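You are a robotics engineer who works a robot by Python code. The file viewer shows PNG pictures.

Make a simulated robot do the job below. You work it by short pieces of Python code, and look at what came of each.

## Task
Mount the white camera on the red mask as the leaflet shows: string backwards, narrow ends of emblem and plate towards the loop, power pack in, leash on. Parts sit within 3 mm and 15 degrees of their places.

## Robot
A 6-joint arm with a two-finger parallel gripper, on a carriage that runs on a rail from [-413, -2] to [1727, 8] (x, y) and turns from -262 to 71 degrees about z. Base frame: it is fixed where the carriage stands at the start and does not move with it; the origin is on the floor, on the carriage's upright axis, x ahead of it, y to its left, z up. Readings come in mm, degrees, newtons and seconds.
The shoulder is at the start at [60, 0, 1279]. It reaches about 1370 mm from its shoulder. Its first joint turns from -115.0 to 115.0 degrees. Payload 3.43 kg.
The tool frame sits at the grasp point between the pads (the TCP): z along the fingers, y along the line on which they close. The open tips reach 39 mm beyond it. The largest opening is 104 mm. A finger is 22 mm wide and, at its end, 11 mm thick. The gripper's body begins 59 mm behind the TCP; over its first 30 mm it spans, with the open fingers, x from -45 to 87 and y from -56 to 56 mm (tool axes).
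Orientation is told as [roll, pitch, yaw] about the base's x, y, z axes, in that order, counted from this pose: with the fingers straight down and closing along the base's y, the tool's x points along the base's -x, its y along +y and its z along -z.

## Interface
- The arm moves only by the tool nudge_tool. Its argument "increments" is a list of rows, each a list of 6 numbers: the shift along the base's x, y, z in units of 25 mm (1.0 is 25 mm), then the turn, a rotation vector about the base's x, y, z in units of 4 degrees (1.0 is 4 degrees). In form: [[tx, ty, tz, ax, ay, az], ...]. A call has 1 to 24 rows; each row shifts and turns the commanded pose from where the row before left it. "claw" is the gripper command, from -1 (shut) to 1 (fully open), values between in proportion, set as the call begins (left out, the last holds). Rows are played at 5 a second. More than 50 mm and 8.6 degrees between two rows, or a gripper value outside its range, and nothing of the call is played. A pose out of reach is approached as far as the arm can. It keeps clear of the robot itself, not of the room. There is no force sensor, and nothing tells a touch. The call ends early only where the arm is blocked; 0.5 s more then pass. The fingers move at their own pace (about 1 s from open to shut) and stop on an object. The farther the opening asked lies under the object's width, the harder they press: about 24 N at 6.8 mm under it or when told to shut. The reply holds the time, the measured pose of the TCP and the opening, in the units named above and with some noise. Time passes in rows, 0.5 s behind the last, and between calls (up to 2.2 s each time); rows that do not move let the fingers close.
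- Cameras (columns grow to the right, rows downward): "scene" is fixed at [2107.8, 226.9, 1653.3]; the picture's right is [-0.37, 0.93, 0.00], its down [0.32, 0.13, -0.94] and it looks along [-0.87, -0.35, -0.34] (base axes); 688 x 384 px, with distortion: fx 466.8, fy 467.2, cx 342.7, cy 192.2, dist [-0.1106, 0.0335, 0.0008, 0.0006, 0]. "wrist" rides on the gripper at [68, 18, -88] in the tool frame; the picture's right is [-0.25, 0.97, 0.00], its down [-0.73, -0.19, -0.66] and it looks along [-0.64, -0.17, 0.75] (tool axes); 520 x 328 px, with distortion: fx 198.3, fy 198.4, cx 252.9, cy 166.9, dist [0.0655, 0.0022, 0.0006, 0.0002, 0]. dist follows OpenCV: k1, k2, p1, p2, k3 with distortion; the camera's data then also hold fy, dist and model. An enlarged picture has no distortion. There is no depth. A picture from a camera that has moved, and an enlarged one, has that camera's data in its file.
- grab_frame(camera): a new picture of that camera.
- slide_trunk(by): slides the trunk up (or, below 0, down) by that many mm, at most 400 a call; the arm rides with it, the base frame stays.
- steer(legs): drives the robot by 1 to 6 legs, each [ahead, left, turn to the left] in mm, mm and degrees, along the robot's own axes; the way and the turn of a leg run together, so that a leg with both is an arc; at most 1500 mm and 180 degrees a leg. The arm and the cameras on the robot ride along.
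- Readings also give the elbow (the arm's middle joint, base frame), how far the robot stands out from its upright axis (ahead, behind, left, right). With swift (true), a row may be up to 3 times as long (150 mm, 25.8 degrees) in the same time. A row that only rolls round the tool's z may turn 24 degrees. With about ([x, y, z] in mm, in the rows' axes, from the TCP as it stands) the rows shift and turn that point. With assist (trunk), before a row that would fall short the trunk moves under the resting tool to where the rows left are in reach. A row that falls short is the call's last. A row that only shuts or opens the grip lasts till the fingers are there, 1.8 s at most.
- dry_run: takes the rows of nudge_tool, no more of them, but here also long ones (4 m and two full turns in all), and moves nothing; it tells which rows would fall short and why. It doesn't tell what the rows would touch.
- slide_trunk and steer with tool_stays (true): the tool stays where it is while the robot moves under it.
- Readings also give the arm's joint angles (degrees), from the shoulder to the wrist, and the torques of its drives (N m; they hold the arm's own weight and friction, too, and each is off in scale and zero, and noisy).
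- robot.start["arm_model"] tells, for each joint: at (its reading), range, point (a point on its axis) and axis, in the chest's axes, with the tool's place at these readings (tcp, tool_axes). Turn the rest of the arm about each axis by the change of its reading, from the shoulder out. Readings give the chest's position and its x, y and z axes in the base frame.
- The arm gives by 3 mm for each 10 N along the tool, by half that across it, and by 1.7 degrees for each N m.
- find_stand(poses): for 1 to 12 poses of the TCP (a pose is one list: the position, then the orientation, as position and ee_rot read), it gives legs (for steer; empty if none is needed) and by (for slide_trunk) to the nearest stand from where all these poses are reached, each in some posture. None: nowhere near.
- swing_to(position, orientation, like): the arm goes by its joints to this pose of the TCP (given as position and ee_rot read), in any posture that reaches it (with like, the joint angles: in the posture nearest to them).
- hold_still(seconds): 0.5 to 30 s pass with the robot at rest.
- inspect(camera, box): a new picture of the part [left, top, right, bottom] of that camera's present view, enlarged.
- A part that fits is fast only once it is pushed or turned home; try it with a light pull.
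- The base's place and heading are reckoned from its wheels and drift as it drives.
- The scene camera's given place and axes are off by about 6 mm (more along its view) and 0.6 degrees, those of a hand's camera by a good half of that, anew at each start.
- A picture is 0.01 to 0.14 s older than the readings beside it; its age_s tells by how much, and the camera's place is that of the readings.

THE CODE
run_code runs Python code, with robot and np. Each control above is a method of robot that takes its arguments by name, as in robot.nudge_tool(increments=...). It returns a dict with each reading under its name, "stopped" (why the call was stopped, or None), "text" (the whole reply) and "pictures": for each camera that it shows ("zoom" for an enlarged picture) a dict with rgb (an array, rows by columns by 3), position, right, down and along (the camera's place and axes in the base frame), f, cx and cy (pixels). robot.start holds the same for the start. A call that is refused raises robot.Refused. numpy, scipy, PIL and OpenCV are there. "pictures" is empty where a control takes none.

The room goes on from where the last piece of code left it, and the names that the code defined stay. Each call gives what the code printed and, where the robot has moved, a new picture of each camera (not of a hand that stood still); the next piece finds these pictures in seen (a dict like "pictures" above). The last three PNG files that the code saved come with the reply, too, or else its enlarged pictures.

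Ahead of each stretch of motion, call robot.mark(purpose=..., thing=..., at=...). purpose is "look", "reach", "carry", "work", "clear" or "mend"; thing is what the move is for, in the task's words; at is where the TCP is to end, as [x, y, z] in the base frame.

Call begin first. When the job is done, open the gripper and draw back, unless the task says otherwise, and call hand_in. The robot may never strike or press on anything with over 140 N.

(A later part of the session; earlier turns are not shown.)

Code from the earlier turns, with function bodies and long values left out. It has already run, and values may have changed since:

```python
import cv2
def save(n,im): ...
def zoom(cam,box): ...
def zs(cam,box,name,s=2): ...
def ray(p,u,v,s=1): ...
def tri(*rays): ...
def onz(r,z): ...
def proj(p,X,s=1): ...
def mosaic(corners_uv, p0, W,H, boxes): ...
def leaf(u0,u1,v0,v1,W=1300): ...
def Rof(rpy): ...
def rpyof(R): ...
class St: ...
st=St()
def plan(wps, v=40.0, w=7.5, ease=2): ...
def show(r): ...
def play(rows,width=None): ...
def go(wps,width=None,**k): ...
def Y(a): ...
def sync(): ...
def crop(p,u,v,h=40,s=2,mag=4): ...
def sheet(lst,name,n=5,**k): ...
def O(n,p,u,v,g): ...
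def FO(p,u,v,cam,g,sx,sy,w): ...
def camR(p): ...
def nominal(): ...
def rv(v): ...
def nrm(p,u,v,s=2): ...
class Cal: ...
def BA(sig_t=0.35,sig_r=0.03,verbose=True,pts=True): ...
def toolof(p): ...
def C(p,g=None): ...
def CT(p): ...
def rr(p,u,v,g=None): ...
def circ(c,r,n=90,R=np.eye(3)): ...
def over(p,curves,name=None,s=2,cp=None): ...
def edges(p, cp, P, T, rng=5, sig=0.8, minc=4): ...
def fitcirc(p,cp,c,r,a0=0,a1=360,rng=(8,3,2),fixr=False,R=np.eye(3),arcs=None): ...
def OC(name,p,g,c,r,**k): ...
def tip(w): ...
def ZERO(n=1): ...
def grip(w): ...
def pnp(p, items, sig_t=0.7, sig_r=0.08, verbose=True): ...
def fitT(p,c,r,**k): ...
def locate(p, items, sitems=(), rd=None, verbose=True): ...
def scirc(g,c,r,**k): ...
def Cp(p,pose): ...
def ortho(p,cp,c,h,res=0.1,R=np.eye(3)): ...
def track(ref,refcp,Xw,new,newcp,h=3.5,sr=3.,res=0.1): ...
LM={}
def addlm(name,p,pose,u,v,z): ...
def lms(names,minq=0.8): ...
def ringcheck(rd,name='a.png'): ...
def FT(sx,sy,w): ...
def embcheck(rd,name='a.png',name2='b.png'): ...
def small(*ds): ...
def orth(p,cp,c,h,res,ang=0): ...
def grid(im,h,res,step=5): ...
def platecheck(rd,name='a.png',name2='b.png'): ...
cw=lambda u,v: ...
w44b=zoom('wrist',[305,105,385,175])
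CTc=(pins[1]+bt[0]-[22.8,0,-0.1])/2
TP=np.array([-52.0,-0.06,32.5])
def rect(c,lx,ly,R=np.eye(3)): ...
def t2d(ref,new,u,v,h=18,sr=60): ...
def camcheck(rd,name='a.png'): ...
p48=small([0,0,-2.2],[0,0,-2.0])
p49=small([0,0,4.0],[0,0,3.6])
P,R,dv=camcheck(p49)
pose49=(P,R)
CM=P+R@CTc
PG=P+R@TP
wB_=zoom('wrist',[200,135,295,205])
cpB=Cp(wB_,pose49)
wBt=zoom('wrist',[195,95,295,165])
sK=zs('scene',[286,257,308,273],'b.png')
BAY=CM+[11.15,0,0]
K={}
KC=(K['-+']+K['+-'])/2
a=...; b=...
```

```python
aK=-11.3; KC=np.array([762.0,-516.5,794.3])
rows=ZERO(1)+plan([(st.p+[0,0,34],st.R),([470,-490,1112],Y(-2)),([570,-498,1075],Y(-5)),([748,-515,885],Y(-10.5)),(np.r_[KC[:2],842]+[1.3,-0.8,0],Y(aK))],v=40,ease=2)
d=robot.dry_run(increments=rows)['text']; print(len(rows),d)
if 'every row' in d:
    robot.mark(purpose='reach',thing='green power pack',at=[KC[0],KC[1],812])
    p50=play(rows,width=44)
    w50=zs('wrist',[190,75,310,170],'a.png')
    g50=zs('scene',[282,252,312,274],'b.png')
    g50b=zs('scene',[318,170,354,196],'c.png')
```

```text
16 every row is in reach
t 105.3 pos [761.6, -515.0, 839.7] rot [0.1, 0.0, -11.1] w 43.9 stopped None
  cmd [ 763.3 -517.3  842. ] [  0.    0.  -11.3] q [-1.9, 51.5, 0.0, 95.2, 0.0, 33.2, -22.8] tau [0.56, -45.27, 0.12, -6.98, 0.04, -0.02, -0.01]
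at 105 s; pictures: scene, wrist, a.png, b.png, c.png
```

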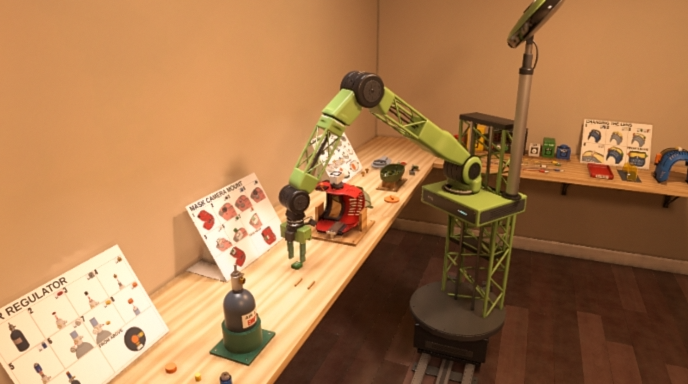

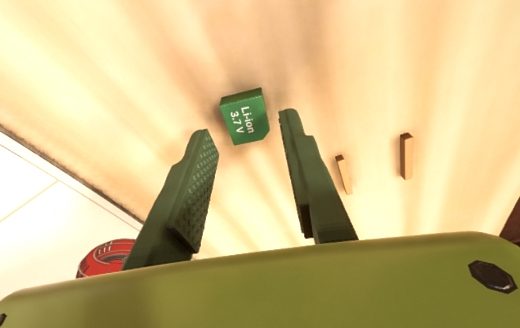

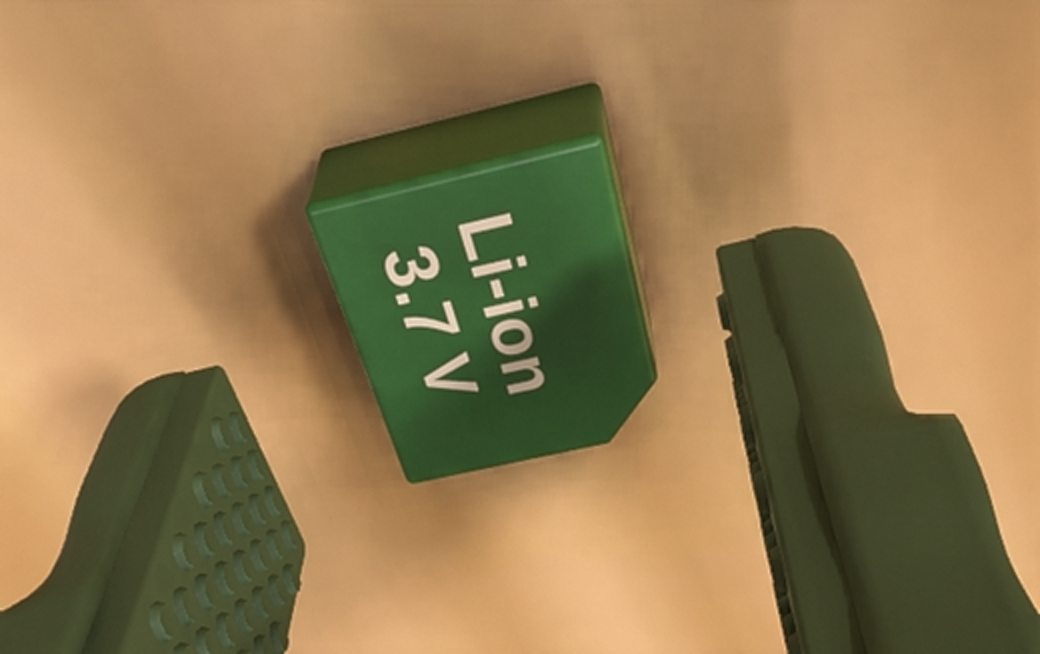

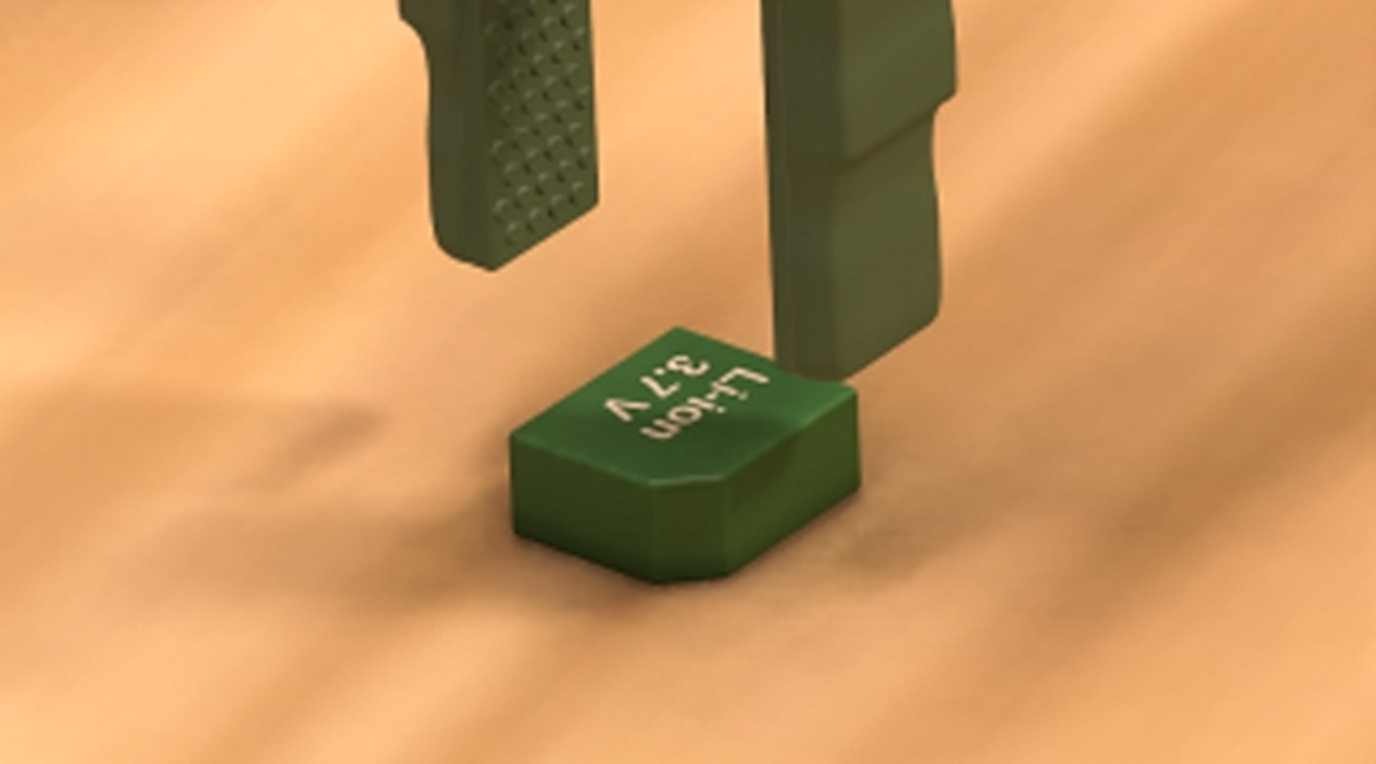

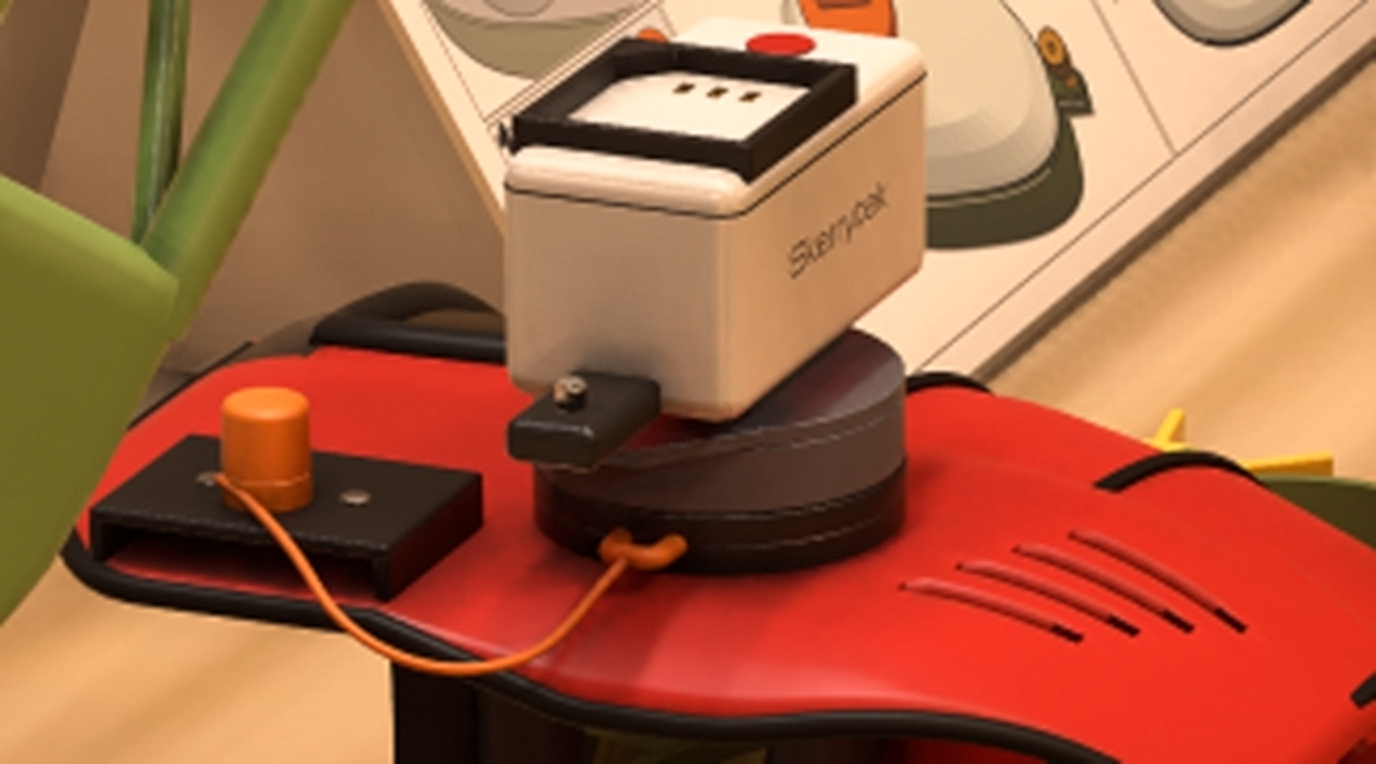

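```python
P,R=locate(w50,[(w50,K['--'],306,208),(w50,K['-+'],604,137),(w50,K['+-'],409,484),(w50,K['c1'],657,378)],[(g50,FT(-1,-1,43.9),492,272),(g50,FT(1,-1,43.9),599,204)],p50)
robot.mark(purpose='reach',thing='green power pack',at=[KC[0],KC[1],812.3])
p51=go([(st.p+np.r_[KC[:2],812.3]-P,st.R)],v=13,width=38)
p52=grip(23.3)
w52=zs('wrist',[200,95,295,180],'a.png'); g52=zs('scene',[282,252,312,274],'b.png')
print(toolof(w52)[0])
```

```text
locate [ 761.38 -516.23  839.83] d [-0.07  0.   -0.3   0.   -0.    0.03] res [-0.5  0.4 -1.  -1.1  1.  -0.2  0.8  0.8  0.2 -0.   0.2 -0.2] sd [0.11 0.11 0.16]
t 106.5 pos [762.3, -516.9, 813.4] rot [0.1, 0.0, -11.1] w 37.5 stopped None
  cmd [ 763.92 -517.57  814.47] [  0.    0.  -11.3] q [-1.9, 53.3, 0.0, 95.2, 0.0, 31.5, -22.9] tau [0.36, -46.27, 0.3, -6.46, -0.03, -0.02, 0.0]
t 107.3 pos [762.3, -516.9, 813.4] rot [0.1, 0.0, -11.1] w 30.0 stopped None
  cmd [ 763.92 -517.57  814.47] [  0.    0.  -11.3] q [-1.9, 53.3, 0.0, 95.2, 0.0, 31.5, -22.9] tau [0.51, -45.94, 0.12, -6.79, -0.05, 0.07, -0.01]
[ 762.41 -516.94  814.5 ]
at 107 s; pictures: scene, wrist, a.png, b.png
```

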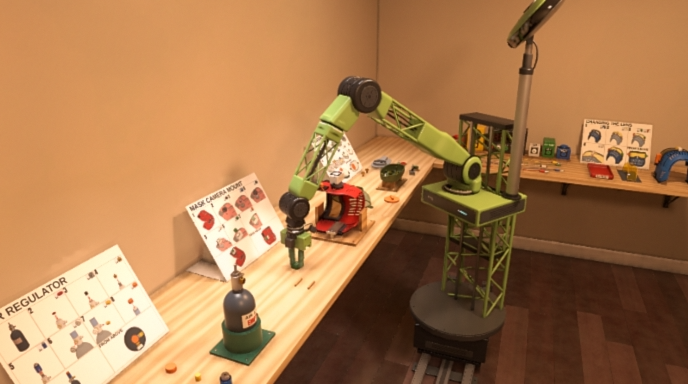

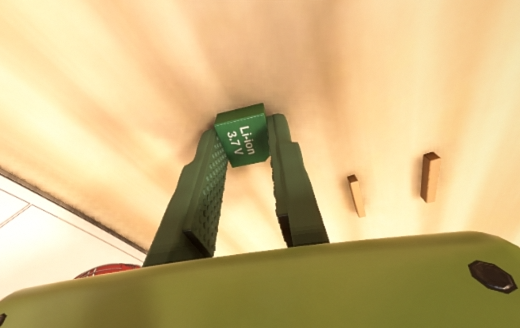

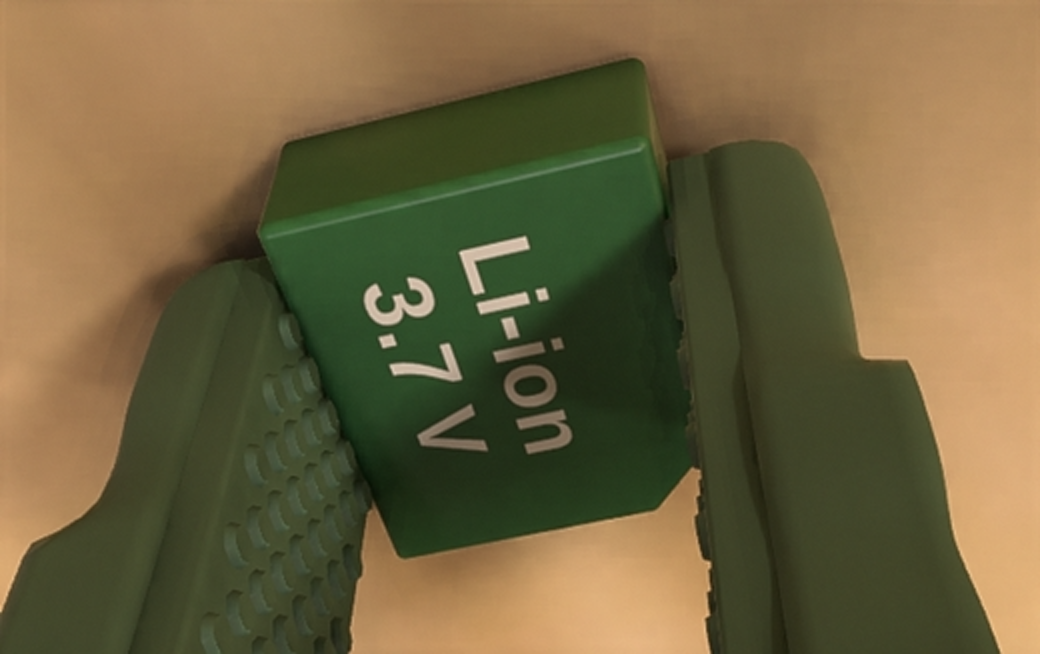

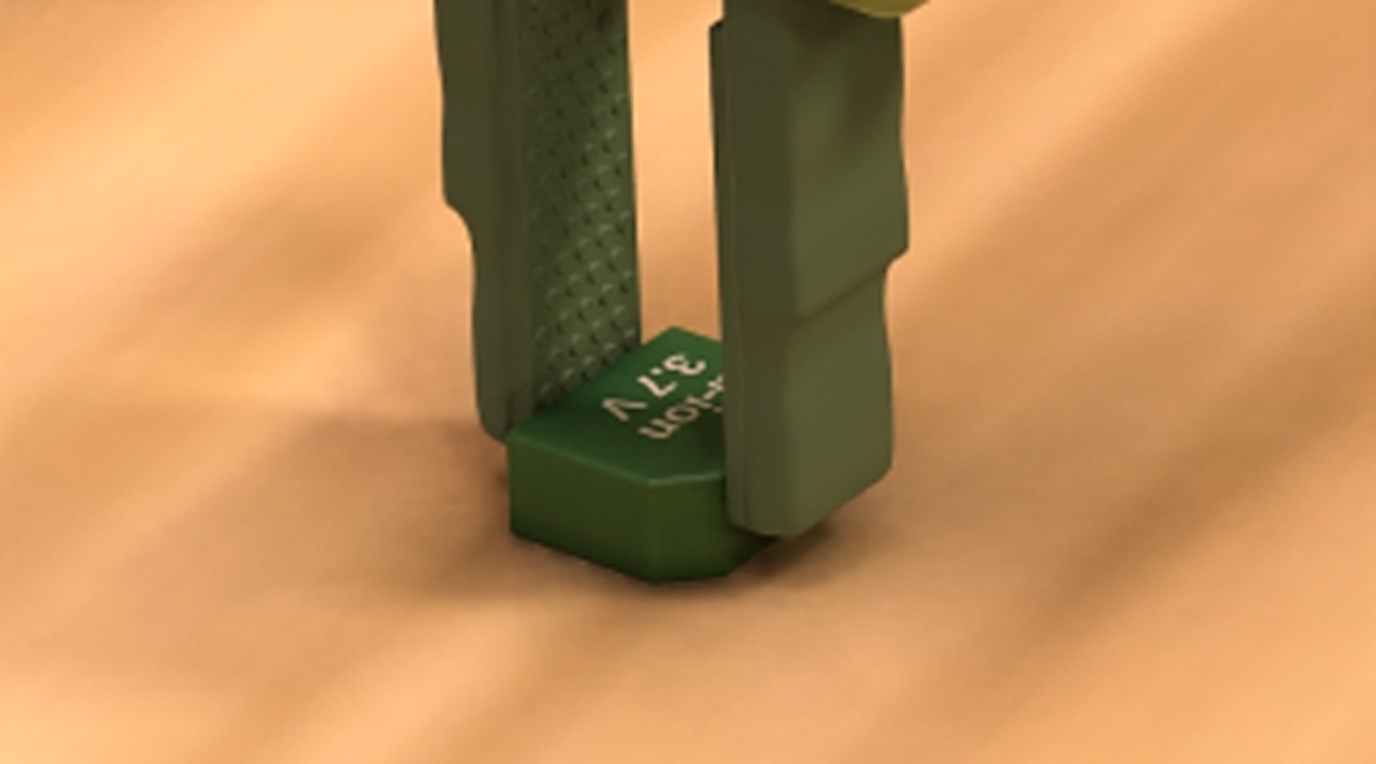

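```python
dK=np.array([0.0,-0.35,0])
P,R=locate(w52,[(w52,K['--']+dK,259,234),(w52,K['-+']+dK,646,139),(w52,K['+-']+dK,400,559),(w52,K['c2']+dK,656,511)],[(g52,FT(-1,1,30.0),729,518)],p52)
ZK=P[2]-794.3; print(ZK)
KTc={n:onz(ray(CT(w52),u,v,2),ZK) for n,u,v in (('--',259,234),('-+',646,139),('+-',400,559),('c2',656,511))}; print(KTc)
KT=(KTc['-+']+KTc['+-'])/2; d=KTc['--']-KTc['+-']; print(KT,np.degrees(np.arctan2(d[1],d[0])))
Rk=Y(-180.1); tgt=BAY+[0,0,14.2]-Rk@KT; print(tgt)
rows=plan([(st.p+[0,0,16],Y(-15)),(st.p+[-12,1,75],Y(-38)),([660,-505,1020],Y(-85)),([560,-494,1125],Y(-130)),([470,-488,1124],Y(-166)),(tgt+[2,-0.7,17],Rk)],v=40,w=8.2,ease=2.5)
d=robot.dry_run(increments=rows)['text']; print(len(rows),d,np.abs(np.array(rows)).max(0))
if 'every row' in d and len(rows)<=24:
    robot.mark(purpose='carry',thing='green power pack',at=list(tgt))
    p53=play(rows)
    w53=zs('wrist',[150,40,350,190],'a.png')
    g53=zs('scene',[320,162,350,184],'b.png')
```

```text
locate [ 761.45 -516.94  813.44] d [-0.9  -0.02 -0.51  0.01 -0.   -0.03] res [ 0.1 -1.2  1.   0.5  0.3 -0.4  0.2 -1.   3.   1.5] sd [0.13 0.11 0.19]
19.139386479199857
{'--': array([ 15.9 , -14.66,  19.14]), '-+': array([16.15, 14.71, 19.14]), '+-': array([-17.2 , -14.66,  19.14]), 'c2': array([-17.47,   8.23,  19.14])}
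[-0.53  0.02 19.14] 0.012381583646677633
[ 449.73 -487.94 1088.47]
23 every row is in reach [0.82 0.08 0.91 0.   0.   2.05]
t 112.3 pos [450.1, -488.1, 1103.9] rot [0.0, 0.0, -180.0] w 30.0 stopped None
  cmd [ 451.73 -488.64 1105.47] [  0.    0.  179.9] q [12.6, 20.4, 0.0, 121.4, 0.1, 38.1, 131.4] tau [0.31, -26.78, 0.04, -7.98, -0.11, -0.04, 0.0]
at 112 s; pictures: scene, wrist, a.png, b.png
```

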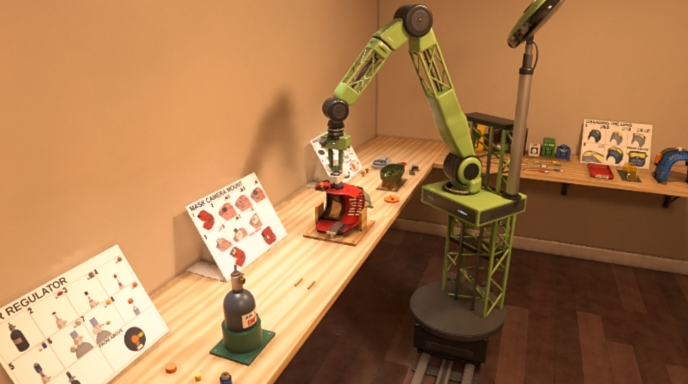

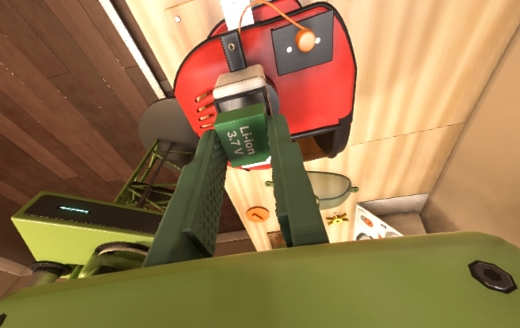

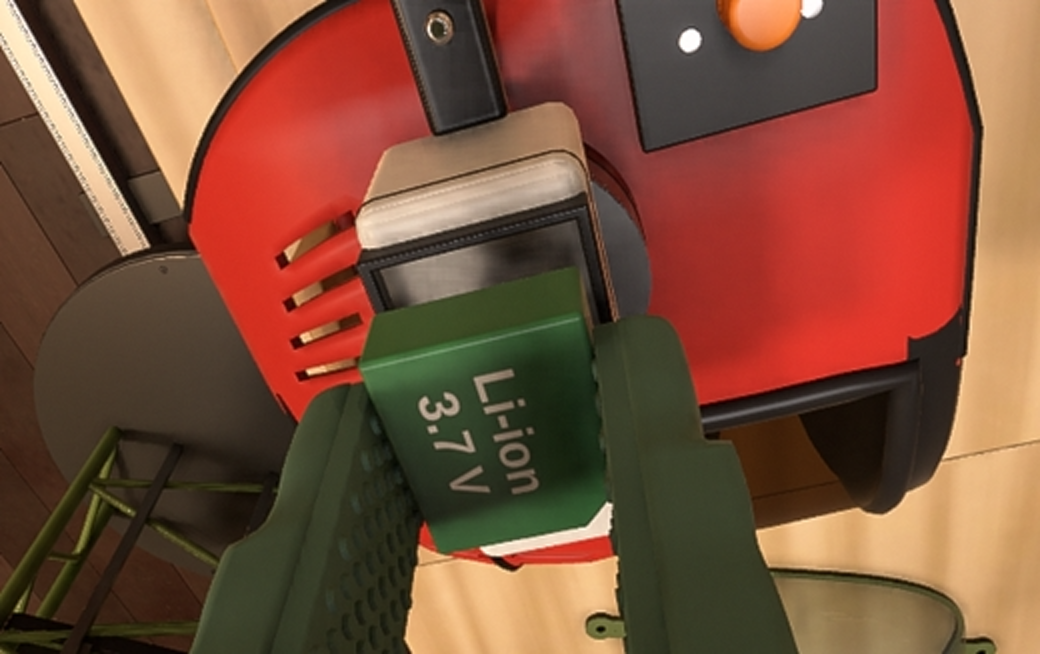

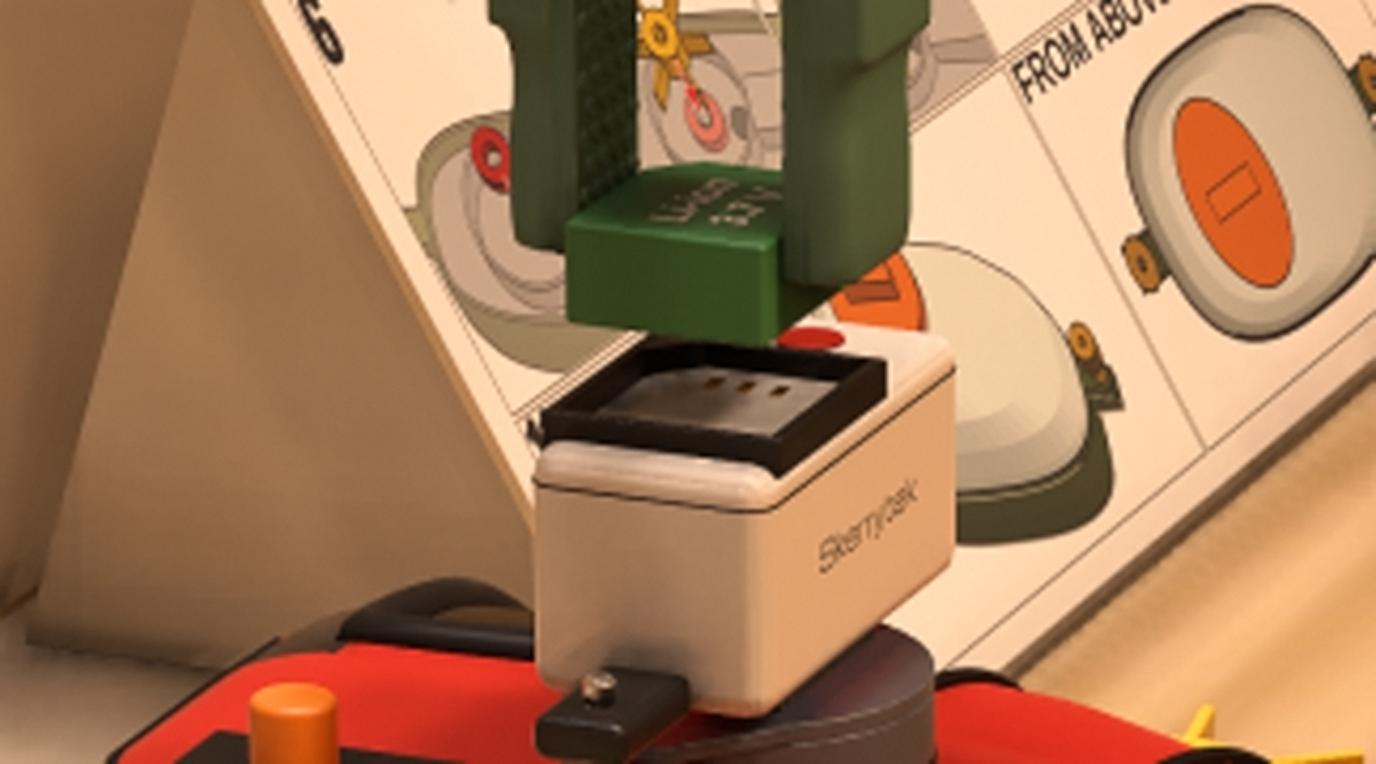

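```python
w53b=zoom('wrist',[205,5,345,100]); w53c=zoom('wrist',[205,70,290,140])
gK=g53; SK2=[(KTc['-+'],567,223),(KTc['--'],776,236)]
P,R=locate(w53,[(w53,PG,439,28),(w53,'riv2',690,41),(w53,'hc2',646,151),(w53,'hc1',877,89)],[(gK,)+s for s in SK2],p53); pose53=(P,R)
cp=Cp(w53c,pose53)
a=grid(ortho(w53c,cp,BAY+[0,0,4],23,0.07),23,0.07); b=grid(ortho(w53c,cp,P+R@KT,23,0.07),23,0.07)
save('a.png',np.hstack([a,b]))
print('pack-bay',P+R@(KT+[0,0,14.2])-BAY,rpyof(R))
cur=[rect(P+R@KT,33.6,29.8,R),rect(P+R@(KT+[0,0,14.2]),33.6,29.8,R),rect(BAY+[0,0,4],35.5,31.5),rect(BAY+[0,0,4],39.3,35.4)]
over(gK,cur,'b.png'); save('c.png',cv2.resize(w53b['rgb'],None,fx=2,fy=2,interpolation=cv2.INTER_CUBIC))
```

```text
locate [ 449.44 -487.78 1104.84] d [-0.66 -0.14  0.28 -0.   -0.06  0.01] res [ 2.9  0.4  2.4 -1.4 -1.7 -0.7 -1.9 -0.5  1.2 -2.  -4.6  3.6] sd [0.16 0.13 0.19]
pack-bay [-0.24  0.11 16.37] [   0.07    0.09 -179.99]
at 112 s; pictures: a.png, b.png, c.png
```

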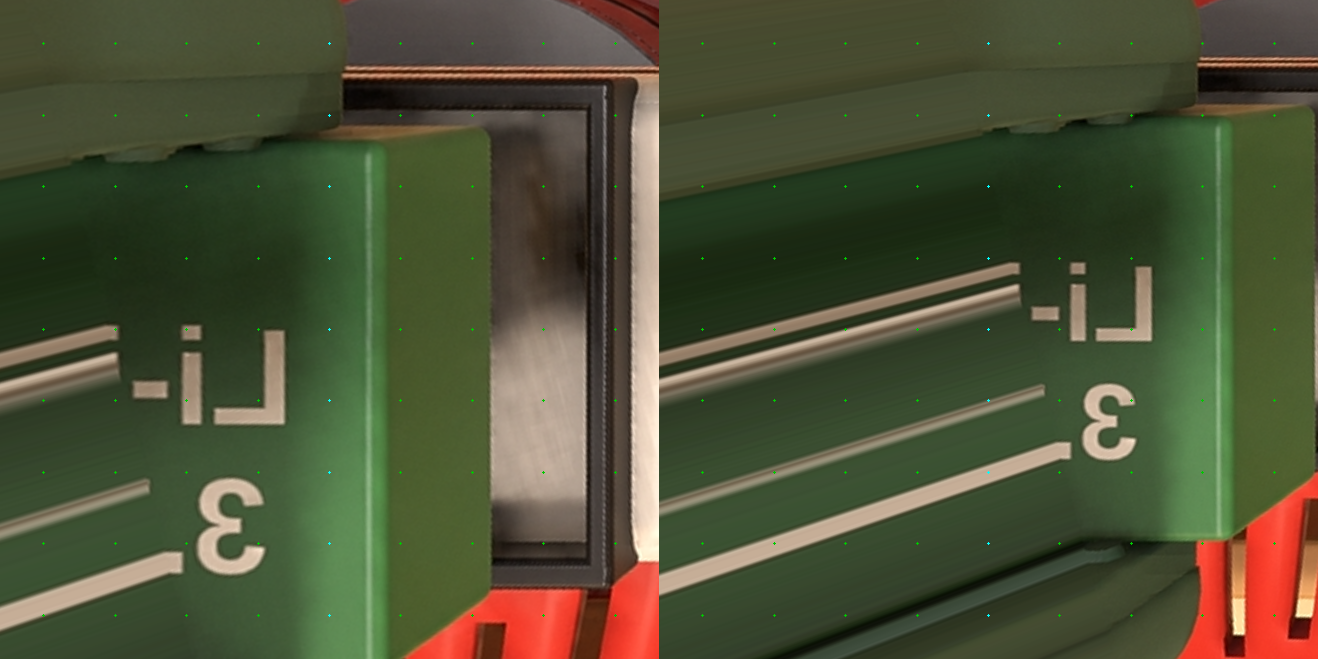

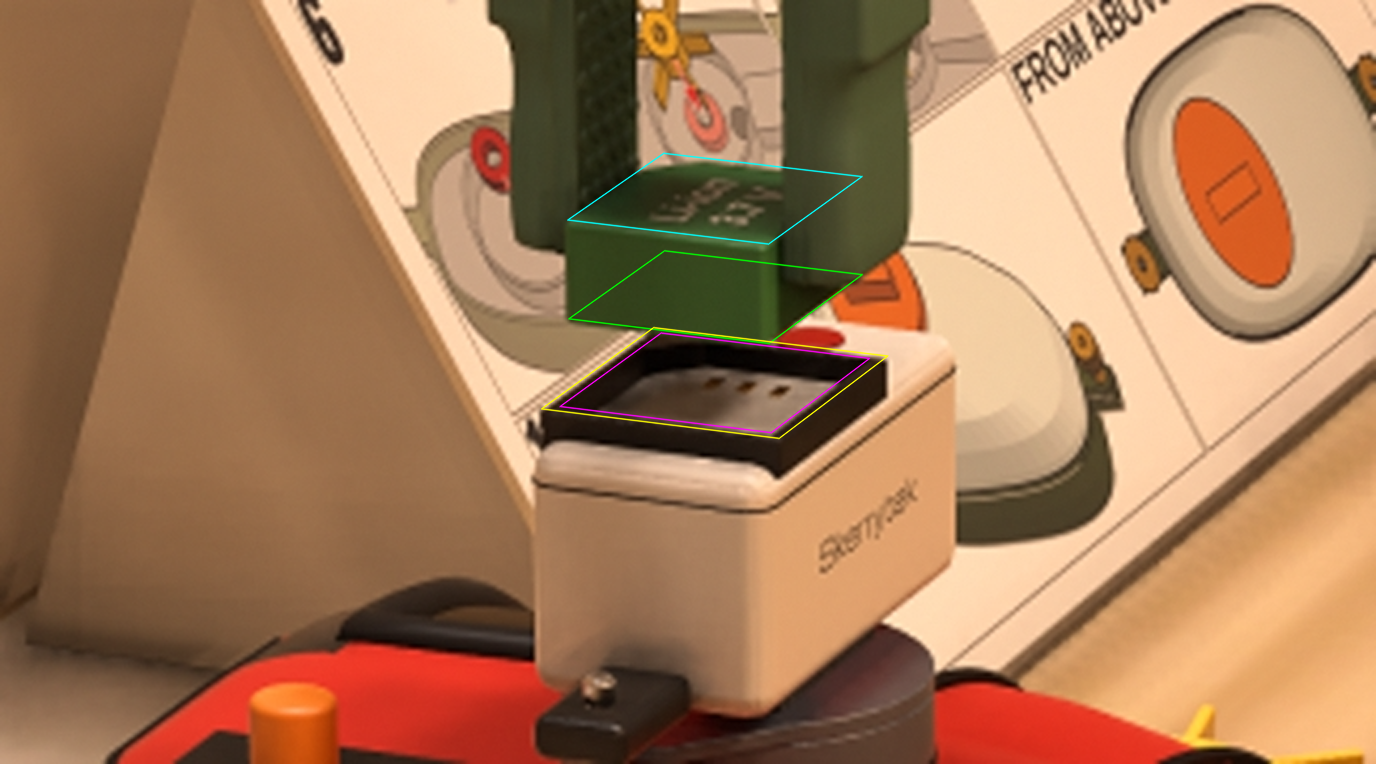

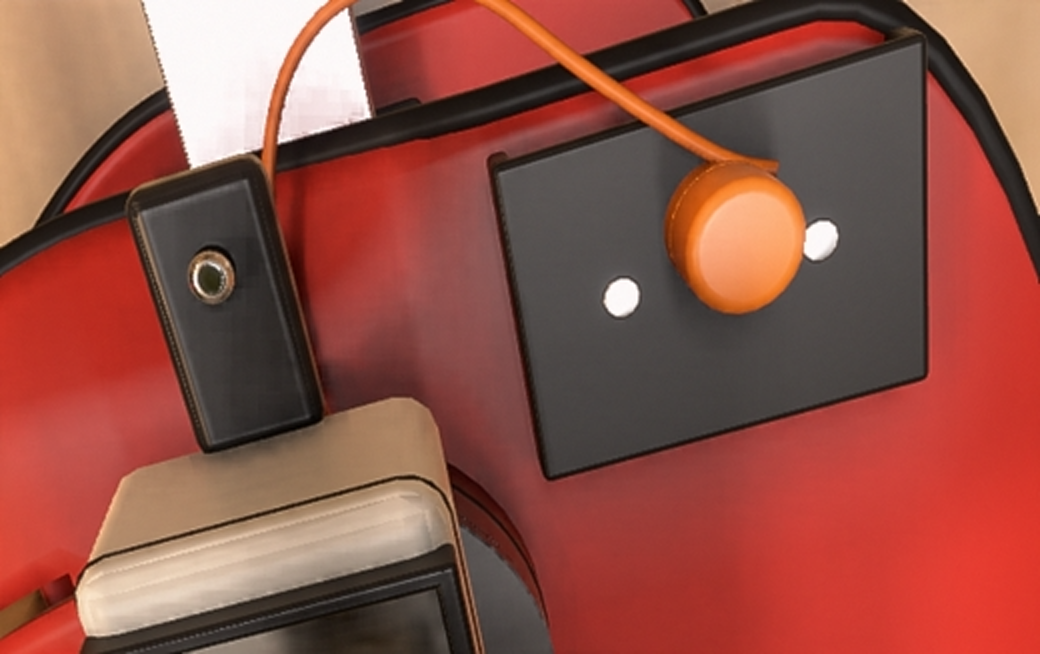

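```python
cpb=Cp(w53b,pose53)
for n,u,v,z in (('peg',212,276,PG[2]),('rv2',622,298,1001.0),('h2',548,477,1000.0),('h1',927,376,1000.1)): addlm(n,w53b,pose53,u,v,z); print(n,LM[n][2])
LM['bayc1']=(w53c,Cp(w53c,pose53),BAY+[19,-16.5,4]); LM['bayc2']=(w53c,Cp(w53c,pose53),BAY+[19,17,4])
BAYw=BAY+[0.35,0.35,0]; KTw=KT+[0.2,0.15,0]
u0,v0=proj(C(gK),pose53[0]+pose53[1]@KT,2)[0]
def packcheck(rd,name='a.png'):
    base,items=lms(['peg','rv2','h2','h1','bayc1','bayc2'])
    g=zoom('scene',[320,162,350,184]); a=t2d(gK,g,int(u0),int(v0),h=26,sr=130)
    if a[2]<0.8: print('weak',a)
    P,R=locate(base,items,[(g,KT,a[0]+u0-int(u0),a[1]+v0-int(v0))],rd)
    dv=P+R@(KTw+[0,0,14.2])-BAYw; print('pack-bay',dv,'rpy',rpyof(R))
    over(g,[rect(P+R@KT,33.6,29.8,R),rect(BAY+[0,0,4],39.3,35.4)],name); return P,R,dv
p54=go([(st.p+[0.3,0.3,-10.6],st.R)],v=5,ease=1)
P,R,dv=packcheck(p54,'b.png')
if np.abs(dv[:2]).max()<1.6 and dv[2]>4.2:
    p55=small([-0.75*dv[0],-0.75*dv[1],-(dv[2]-4.4)],[0,0,-2.2],[0,0,-2.2])
    P,R,dv=packcheck(p55)
    w55=zs('wrist',[190,60,310,180],'c.png')
```

```text
peg [ 490.35 -487.57 1027.75]
rv2 [ 472.51 -528.52 1001.  ]
h2 [ 455.13 -517.16 1000.  ]
h1 [ 455.23 -562.43 1000.1 ]
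t 113.3 pos [450.9, -487.2, 1094.8] rot [0.0, 0.0, -179.9] w 30.0 stopped None
  cmd [ 452.03 -488.34 1094.87] [  0.    0.  179.9] q [12.5, 21.0, 0.0, 121.9, 0.1, 37.1, 131.4] tau [0.75, -27.08, 0.09, -7.46, 0.01, -0.05, -0.01]
locate [ 450.37 -487.52 1095.41] d [-0.79 -0.    0.44 -0.01 -0.03  0.03] res [-0.1 -0.1 -0.  -0.1  0.4 -0.4  0.1 -0.6  0.2  0.2 -0.   1.1 -0.6 -0.3] sd [0.13 0.11 0.22]
pack-bay [ 0.53 -0.09  6.94] rpy [   0.01    0.07 -179.91]
t 114.3 pos [450.6, -488.1, 1089.2] rot [0.1, 0.1, -179.9] w 30.0 stopped None
  cmd [ 451.64 -488.27 1087.93] [  0.    0.  179.9] q [12.5, 21.4, 0.0, 122.2, 0.0, 36.3, 131.4] tau [1.06, -25.23, 0.18, -6.64, -0.21, -0.01, 0.04]
lost bayc2 0.72
locate [ 449.92 -487.39 1089.69] d [-0.41  0.81  0.01  0.01  0.   -0.01] res [ 0.2 -0.6 -0.4  0.4 -0.1 -0.   0.  -0.   0.6  0.1 -1.   0.2] sd [0.14 0.11 0.23]
pack-bay [ 0.11 -0.01  1.22] rpy [   0.1     0.12 -179.92]
at 114 s; pictures: scene, wrist, b.png, a.png, c.png
```

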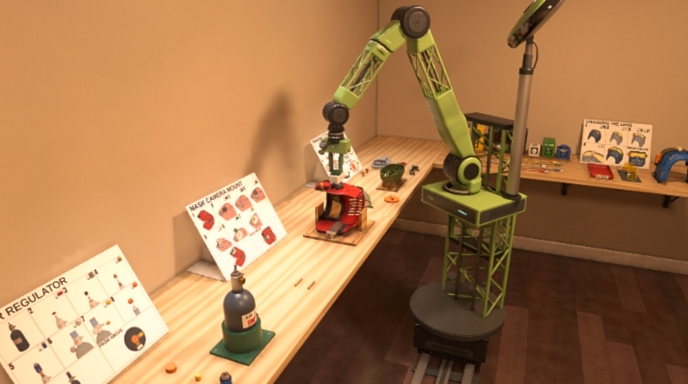

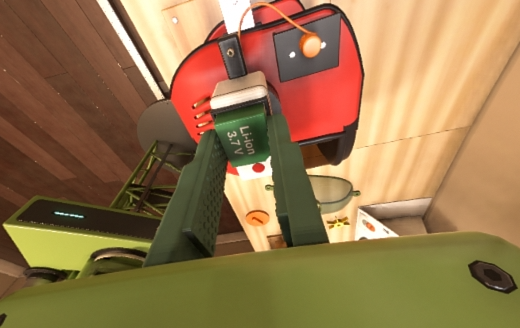

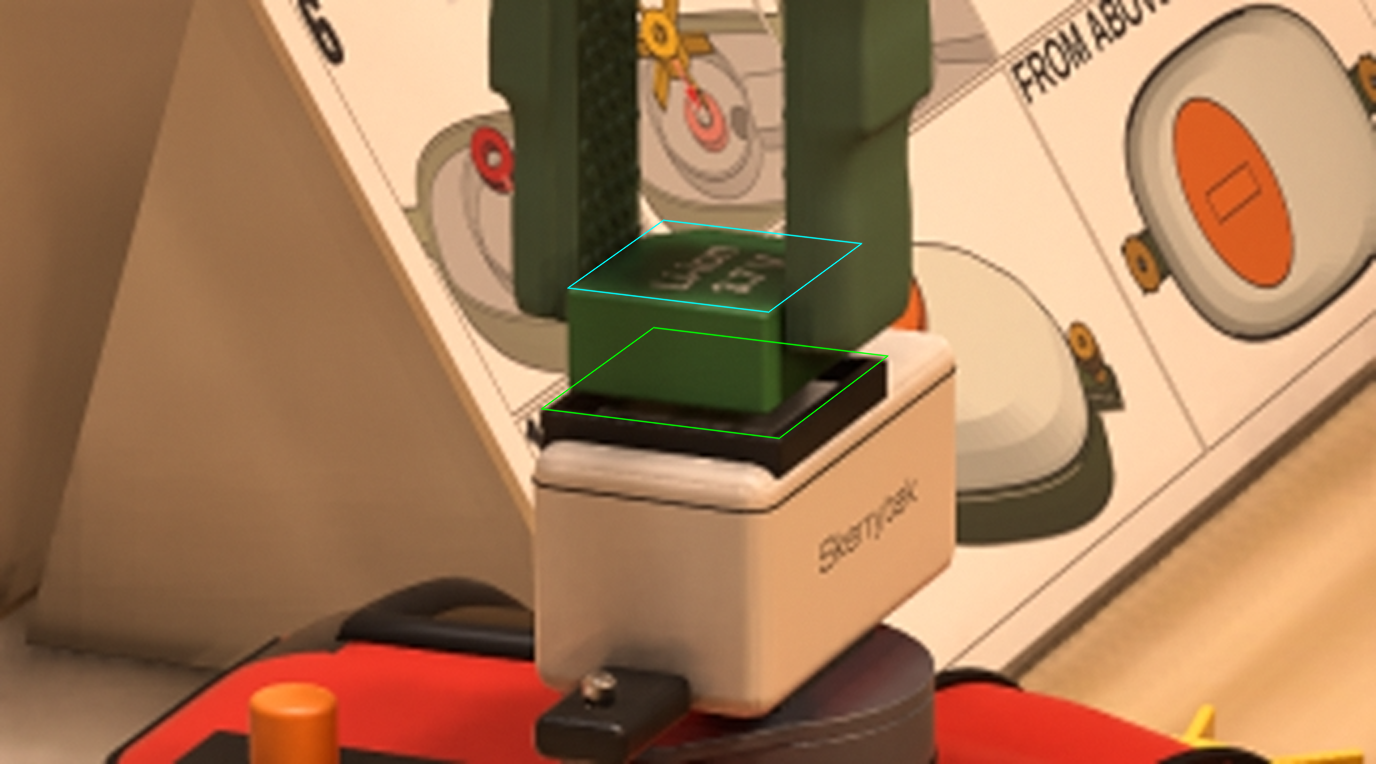

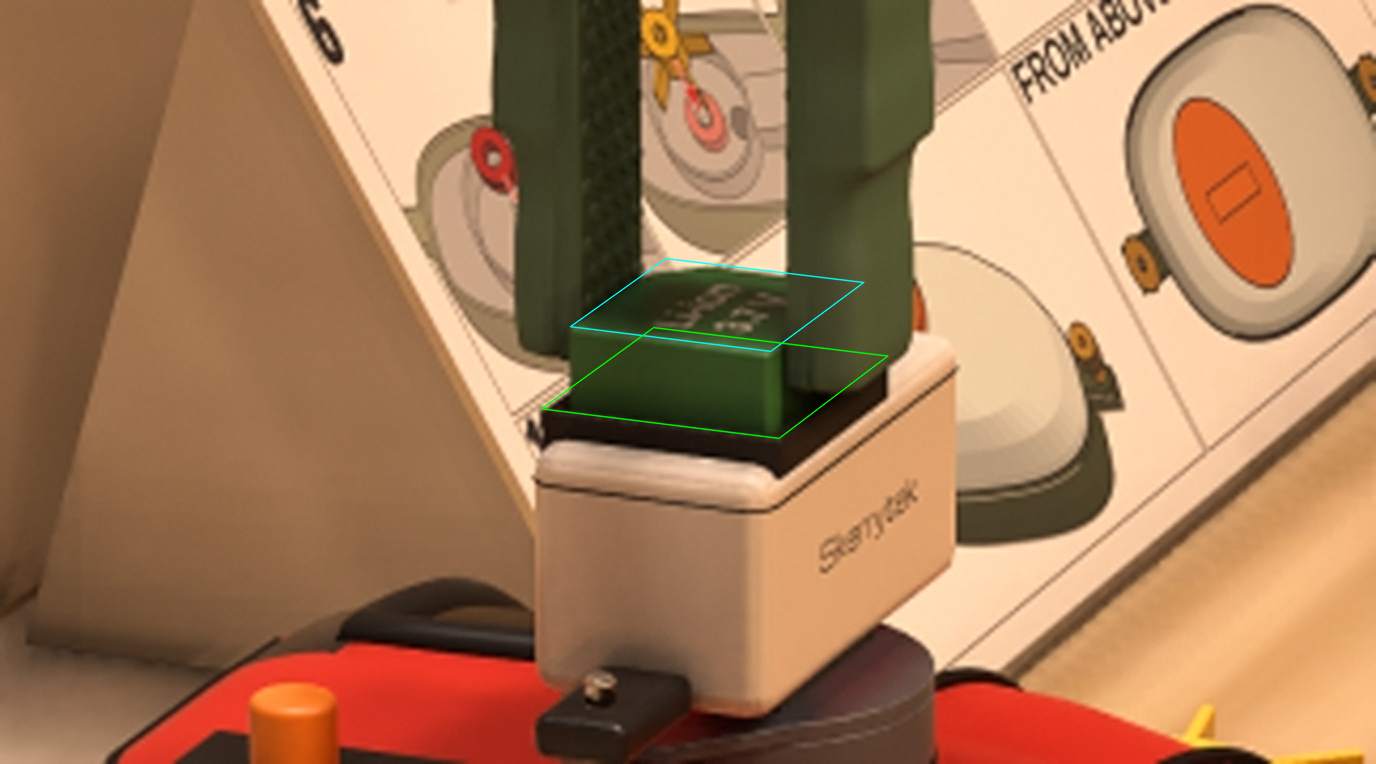

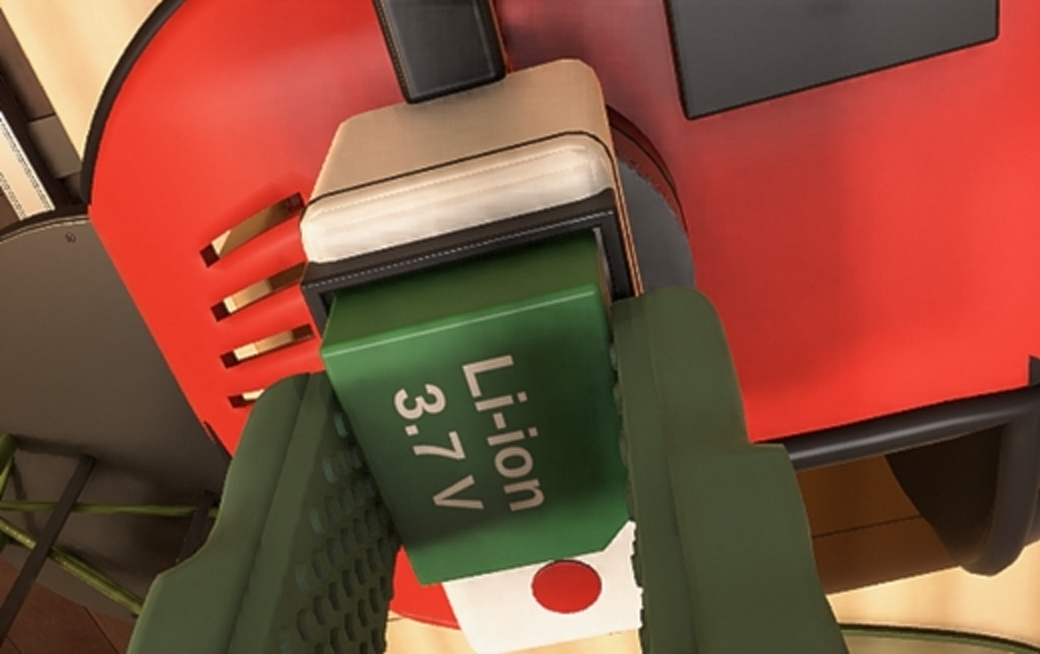

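```python
robot.mark(purpose='work',thing='green power pack',at=[449.9,-487.5,1088.5])
p56=small([0,0,-2.0],[0,0,-1.8])
P,R,dv=packcheck(p56,'b.png')
p57=small([0,0,4.2],[0,0,4.0])
P,R,dv=packcheck(p57)
```

```text
t 114.8 pos [450.7, -488.1, 1089.1] rot [0.0, 0.0, -180.0] w 30.0 stopped None
  cmd [ 451.64 -488.27 1084.13] [  0.    0.  179.9] q [12.5, 21.4, 0.0, 122.2, 0.0, 36.3, 131.5] tau [0.33, -20.99, -0.18, -4.15, -0.24, -0.11, 0.02]
lost bayc2 0.72
locate [ 450.03 -487.41 1089.68] d [-0.42  0.78  0.08  0.01 -0.02  0.  ] res [ 0.3 -0.2 -0.3  0.   0.  -0.3 -0.2 -0.3  0.6  0.4 -1.2  0.3] sd [0.14 0.11 0.23]
pack-bay [ 0.19 -0.01  1.21] rpy [   0.06    0.06 -179.96]
t 115.6 pos [450.0, -487.3, 1092.6] rot [0.1, 0.1, -180.0] w 30.0 stopped None
  cmd [ 451.64 -488.27 1092.33] [  0.    0.  179.9] q [12.5, 21.1, 0.0, 122.1, 0.1, 36.7, 131.4] tau [-0.04, -26.67, 0.06, -7.64, -0.12, -0.16, 0.06]
locate [ 449.65 -487.11 1092.84] d [-0.39 -0.2   0.13  0.01 -0.04  0.04] res [-0.5 -0.5 -0.2 -0.  -0.2 -0.5 -0.  -0.6  0.8  0.2  0.3  1.5 -0.3 -0.5] sd [0.12 0.1  0.22]
pack-bay [-0.14  0.26  4.37] rpy [   0.12    0.16 -179.88]
at 116 s; pictures: scene, wrist, b.png, a.png
```

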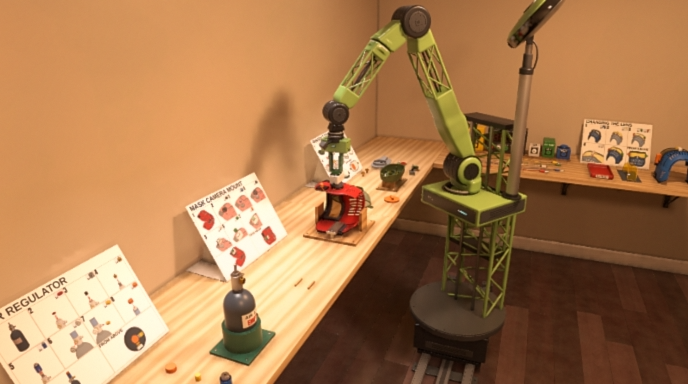

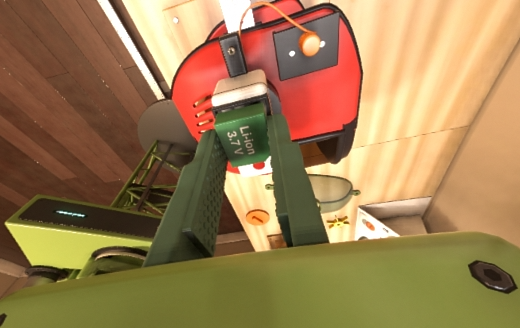

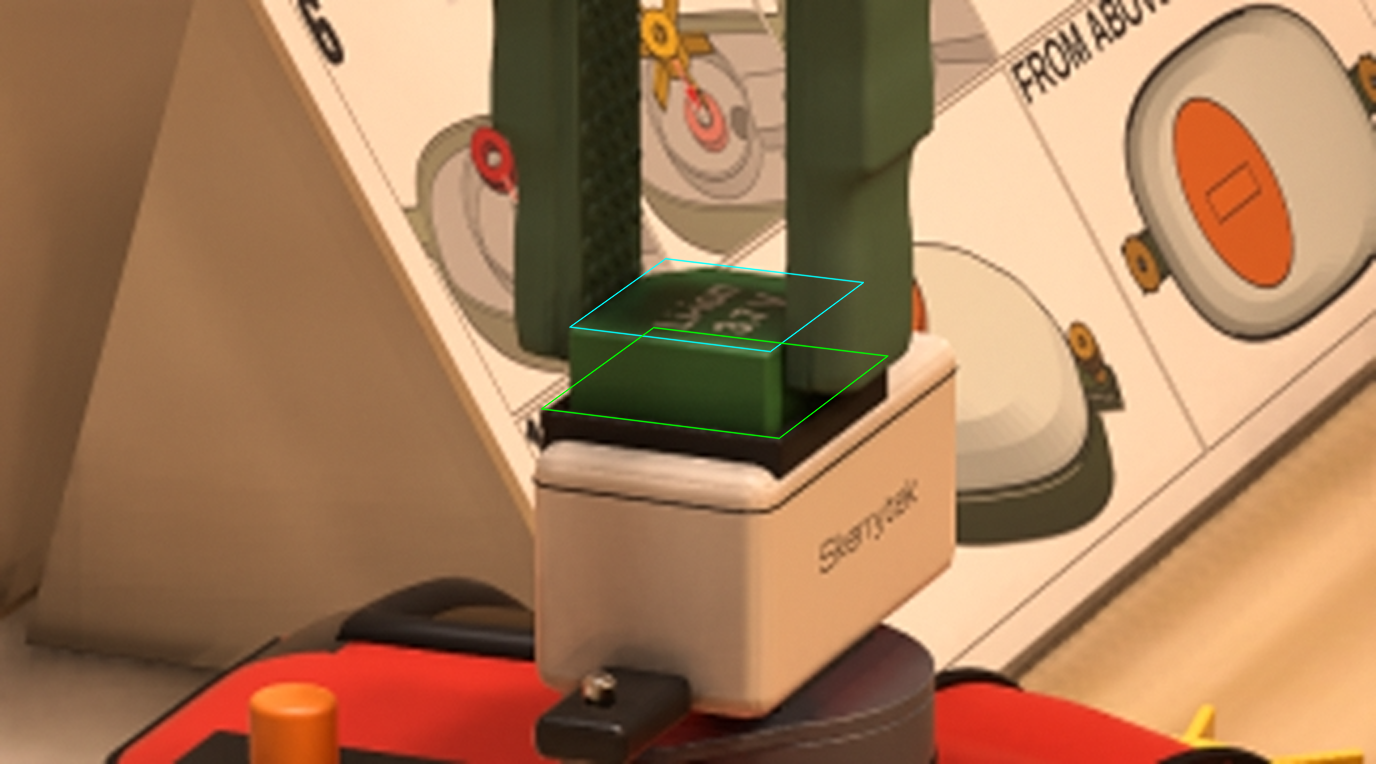

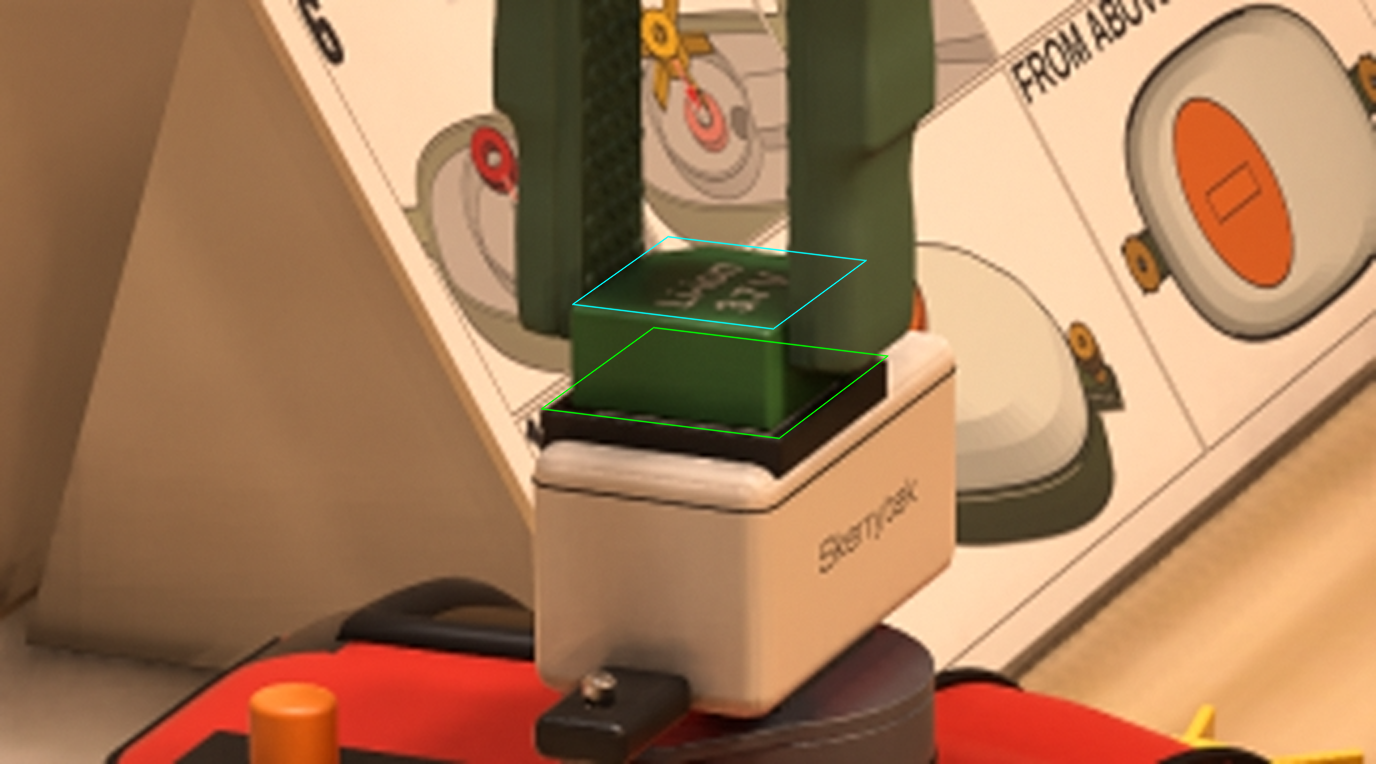

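```python
robot.mark(purpose='mend',thing='green power pack',at=[449.9,-487.5,1088.5])
p58=small([0.1,-0.15,-2.6],[0,0,-3.0],[0,0,-3.0],[0,0,-3.0])
P,R,dv=packcheck(p58,'b.png')
w58=zs('wrist',[205,80,290,150],'c.png')
```

```text
t 116.7 pos [450.8, -488.9, 1087.7] rot [0.1, 0.1, -180.0] w 30.0 stopped None
  cmd [ 451.74 -488.42 1080.73] [  0.    0.  179.9] q [12.6, 21.5, 0.0, 122.3, 0.1, 36.1, 131.4] tau [0.54, -18.01, -0.05, -2.44, -0.03, -0.02, -0.03]
lost bayc2 0.77
locate [ 449.55 -487.88 1088.87] d [-1.06  0.09  1.16  0.   -0.04  0.03] res [ 0.   0.3 -0.1 -0.5  0.1 -0.6 -0.2 -0.8  0.5  1.4 -0.6  0.4] sd [0.14 0.11 0.23]
pack-bay [-0.23 -0.51  0.4 ] rpy [   0.11    0.17 -179.98]
at 117 s; pictures: scene, wrist, b.png, c.png
```

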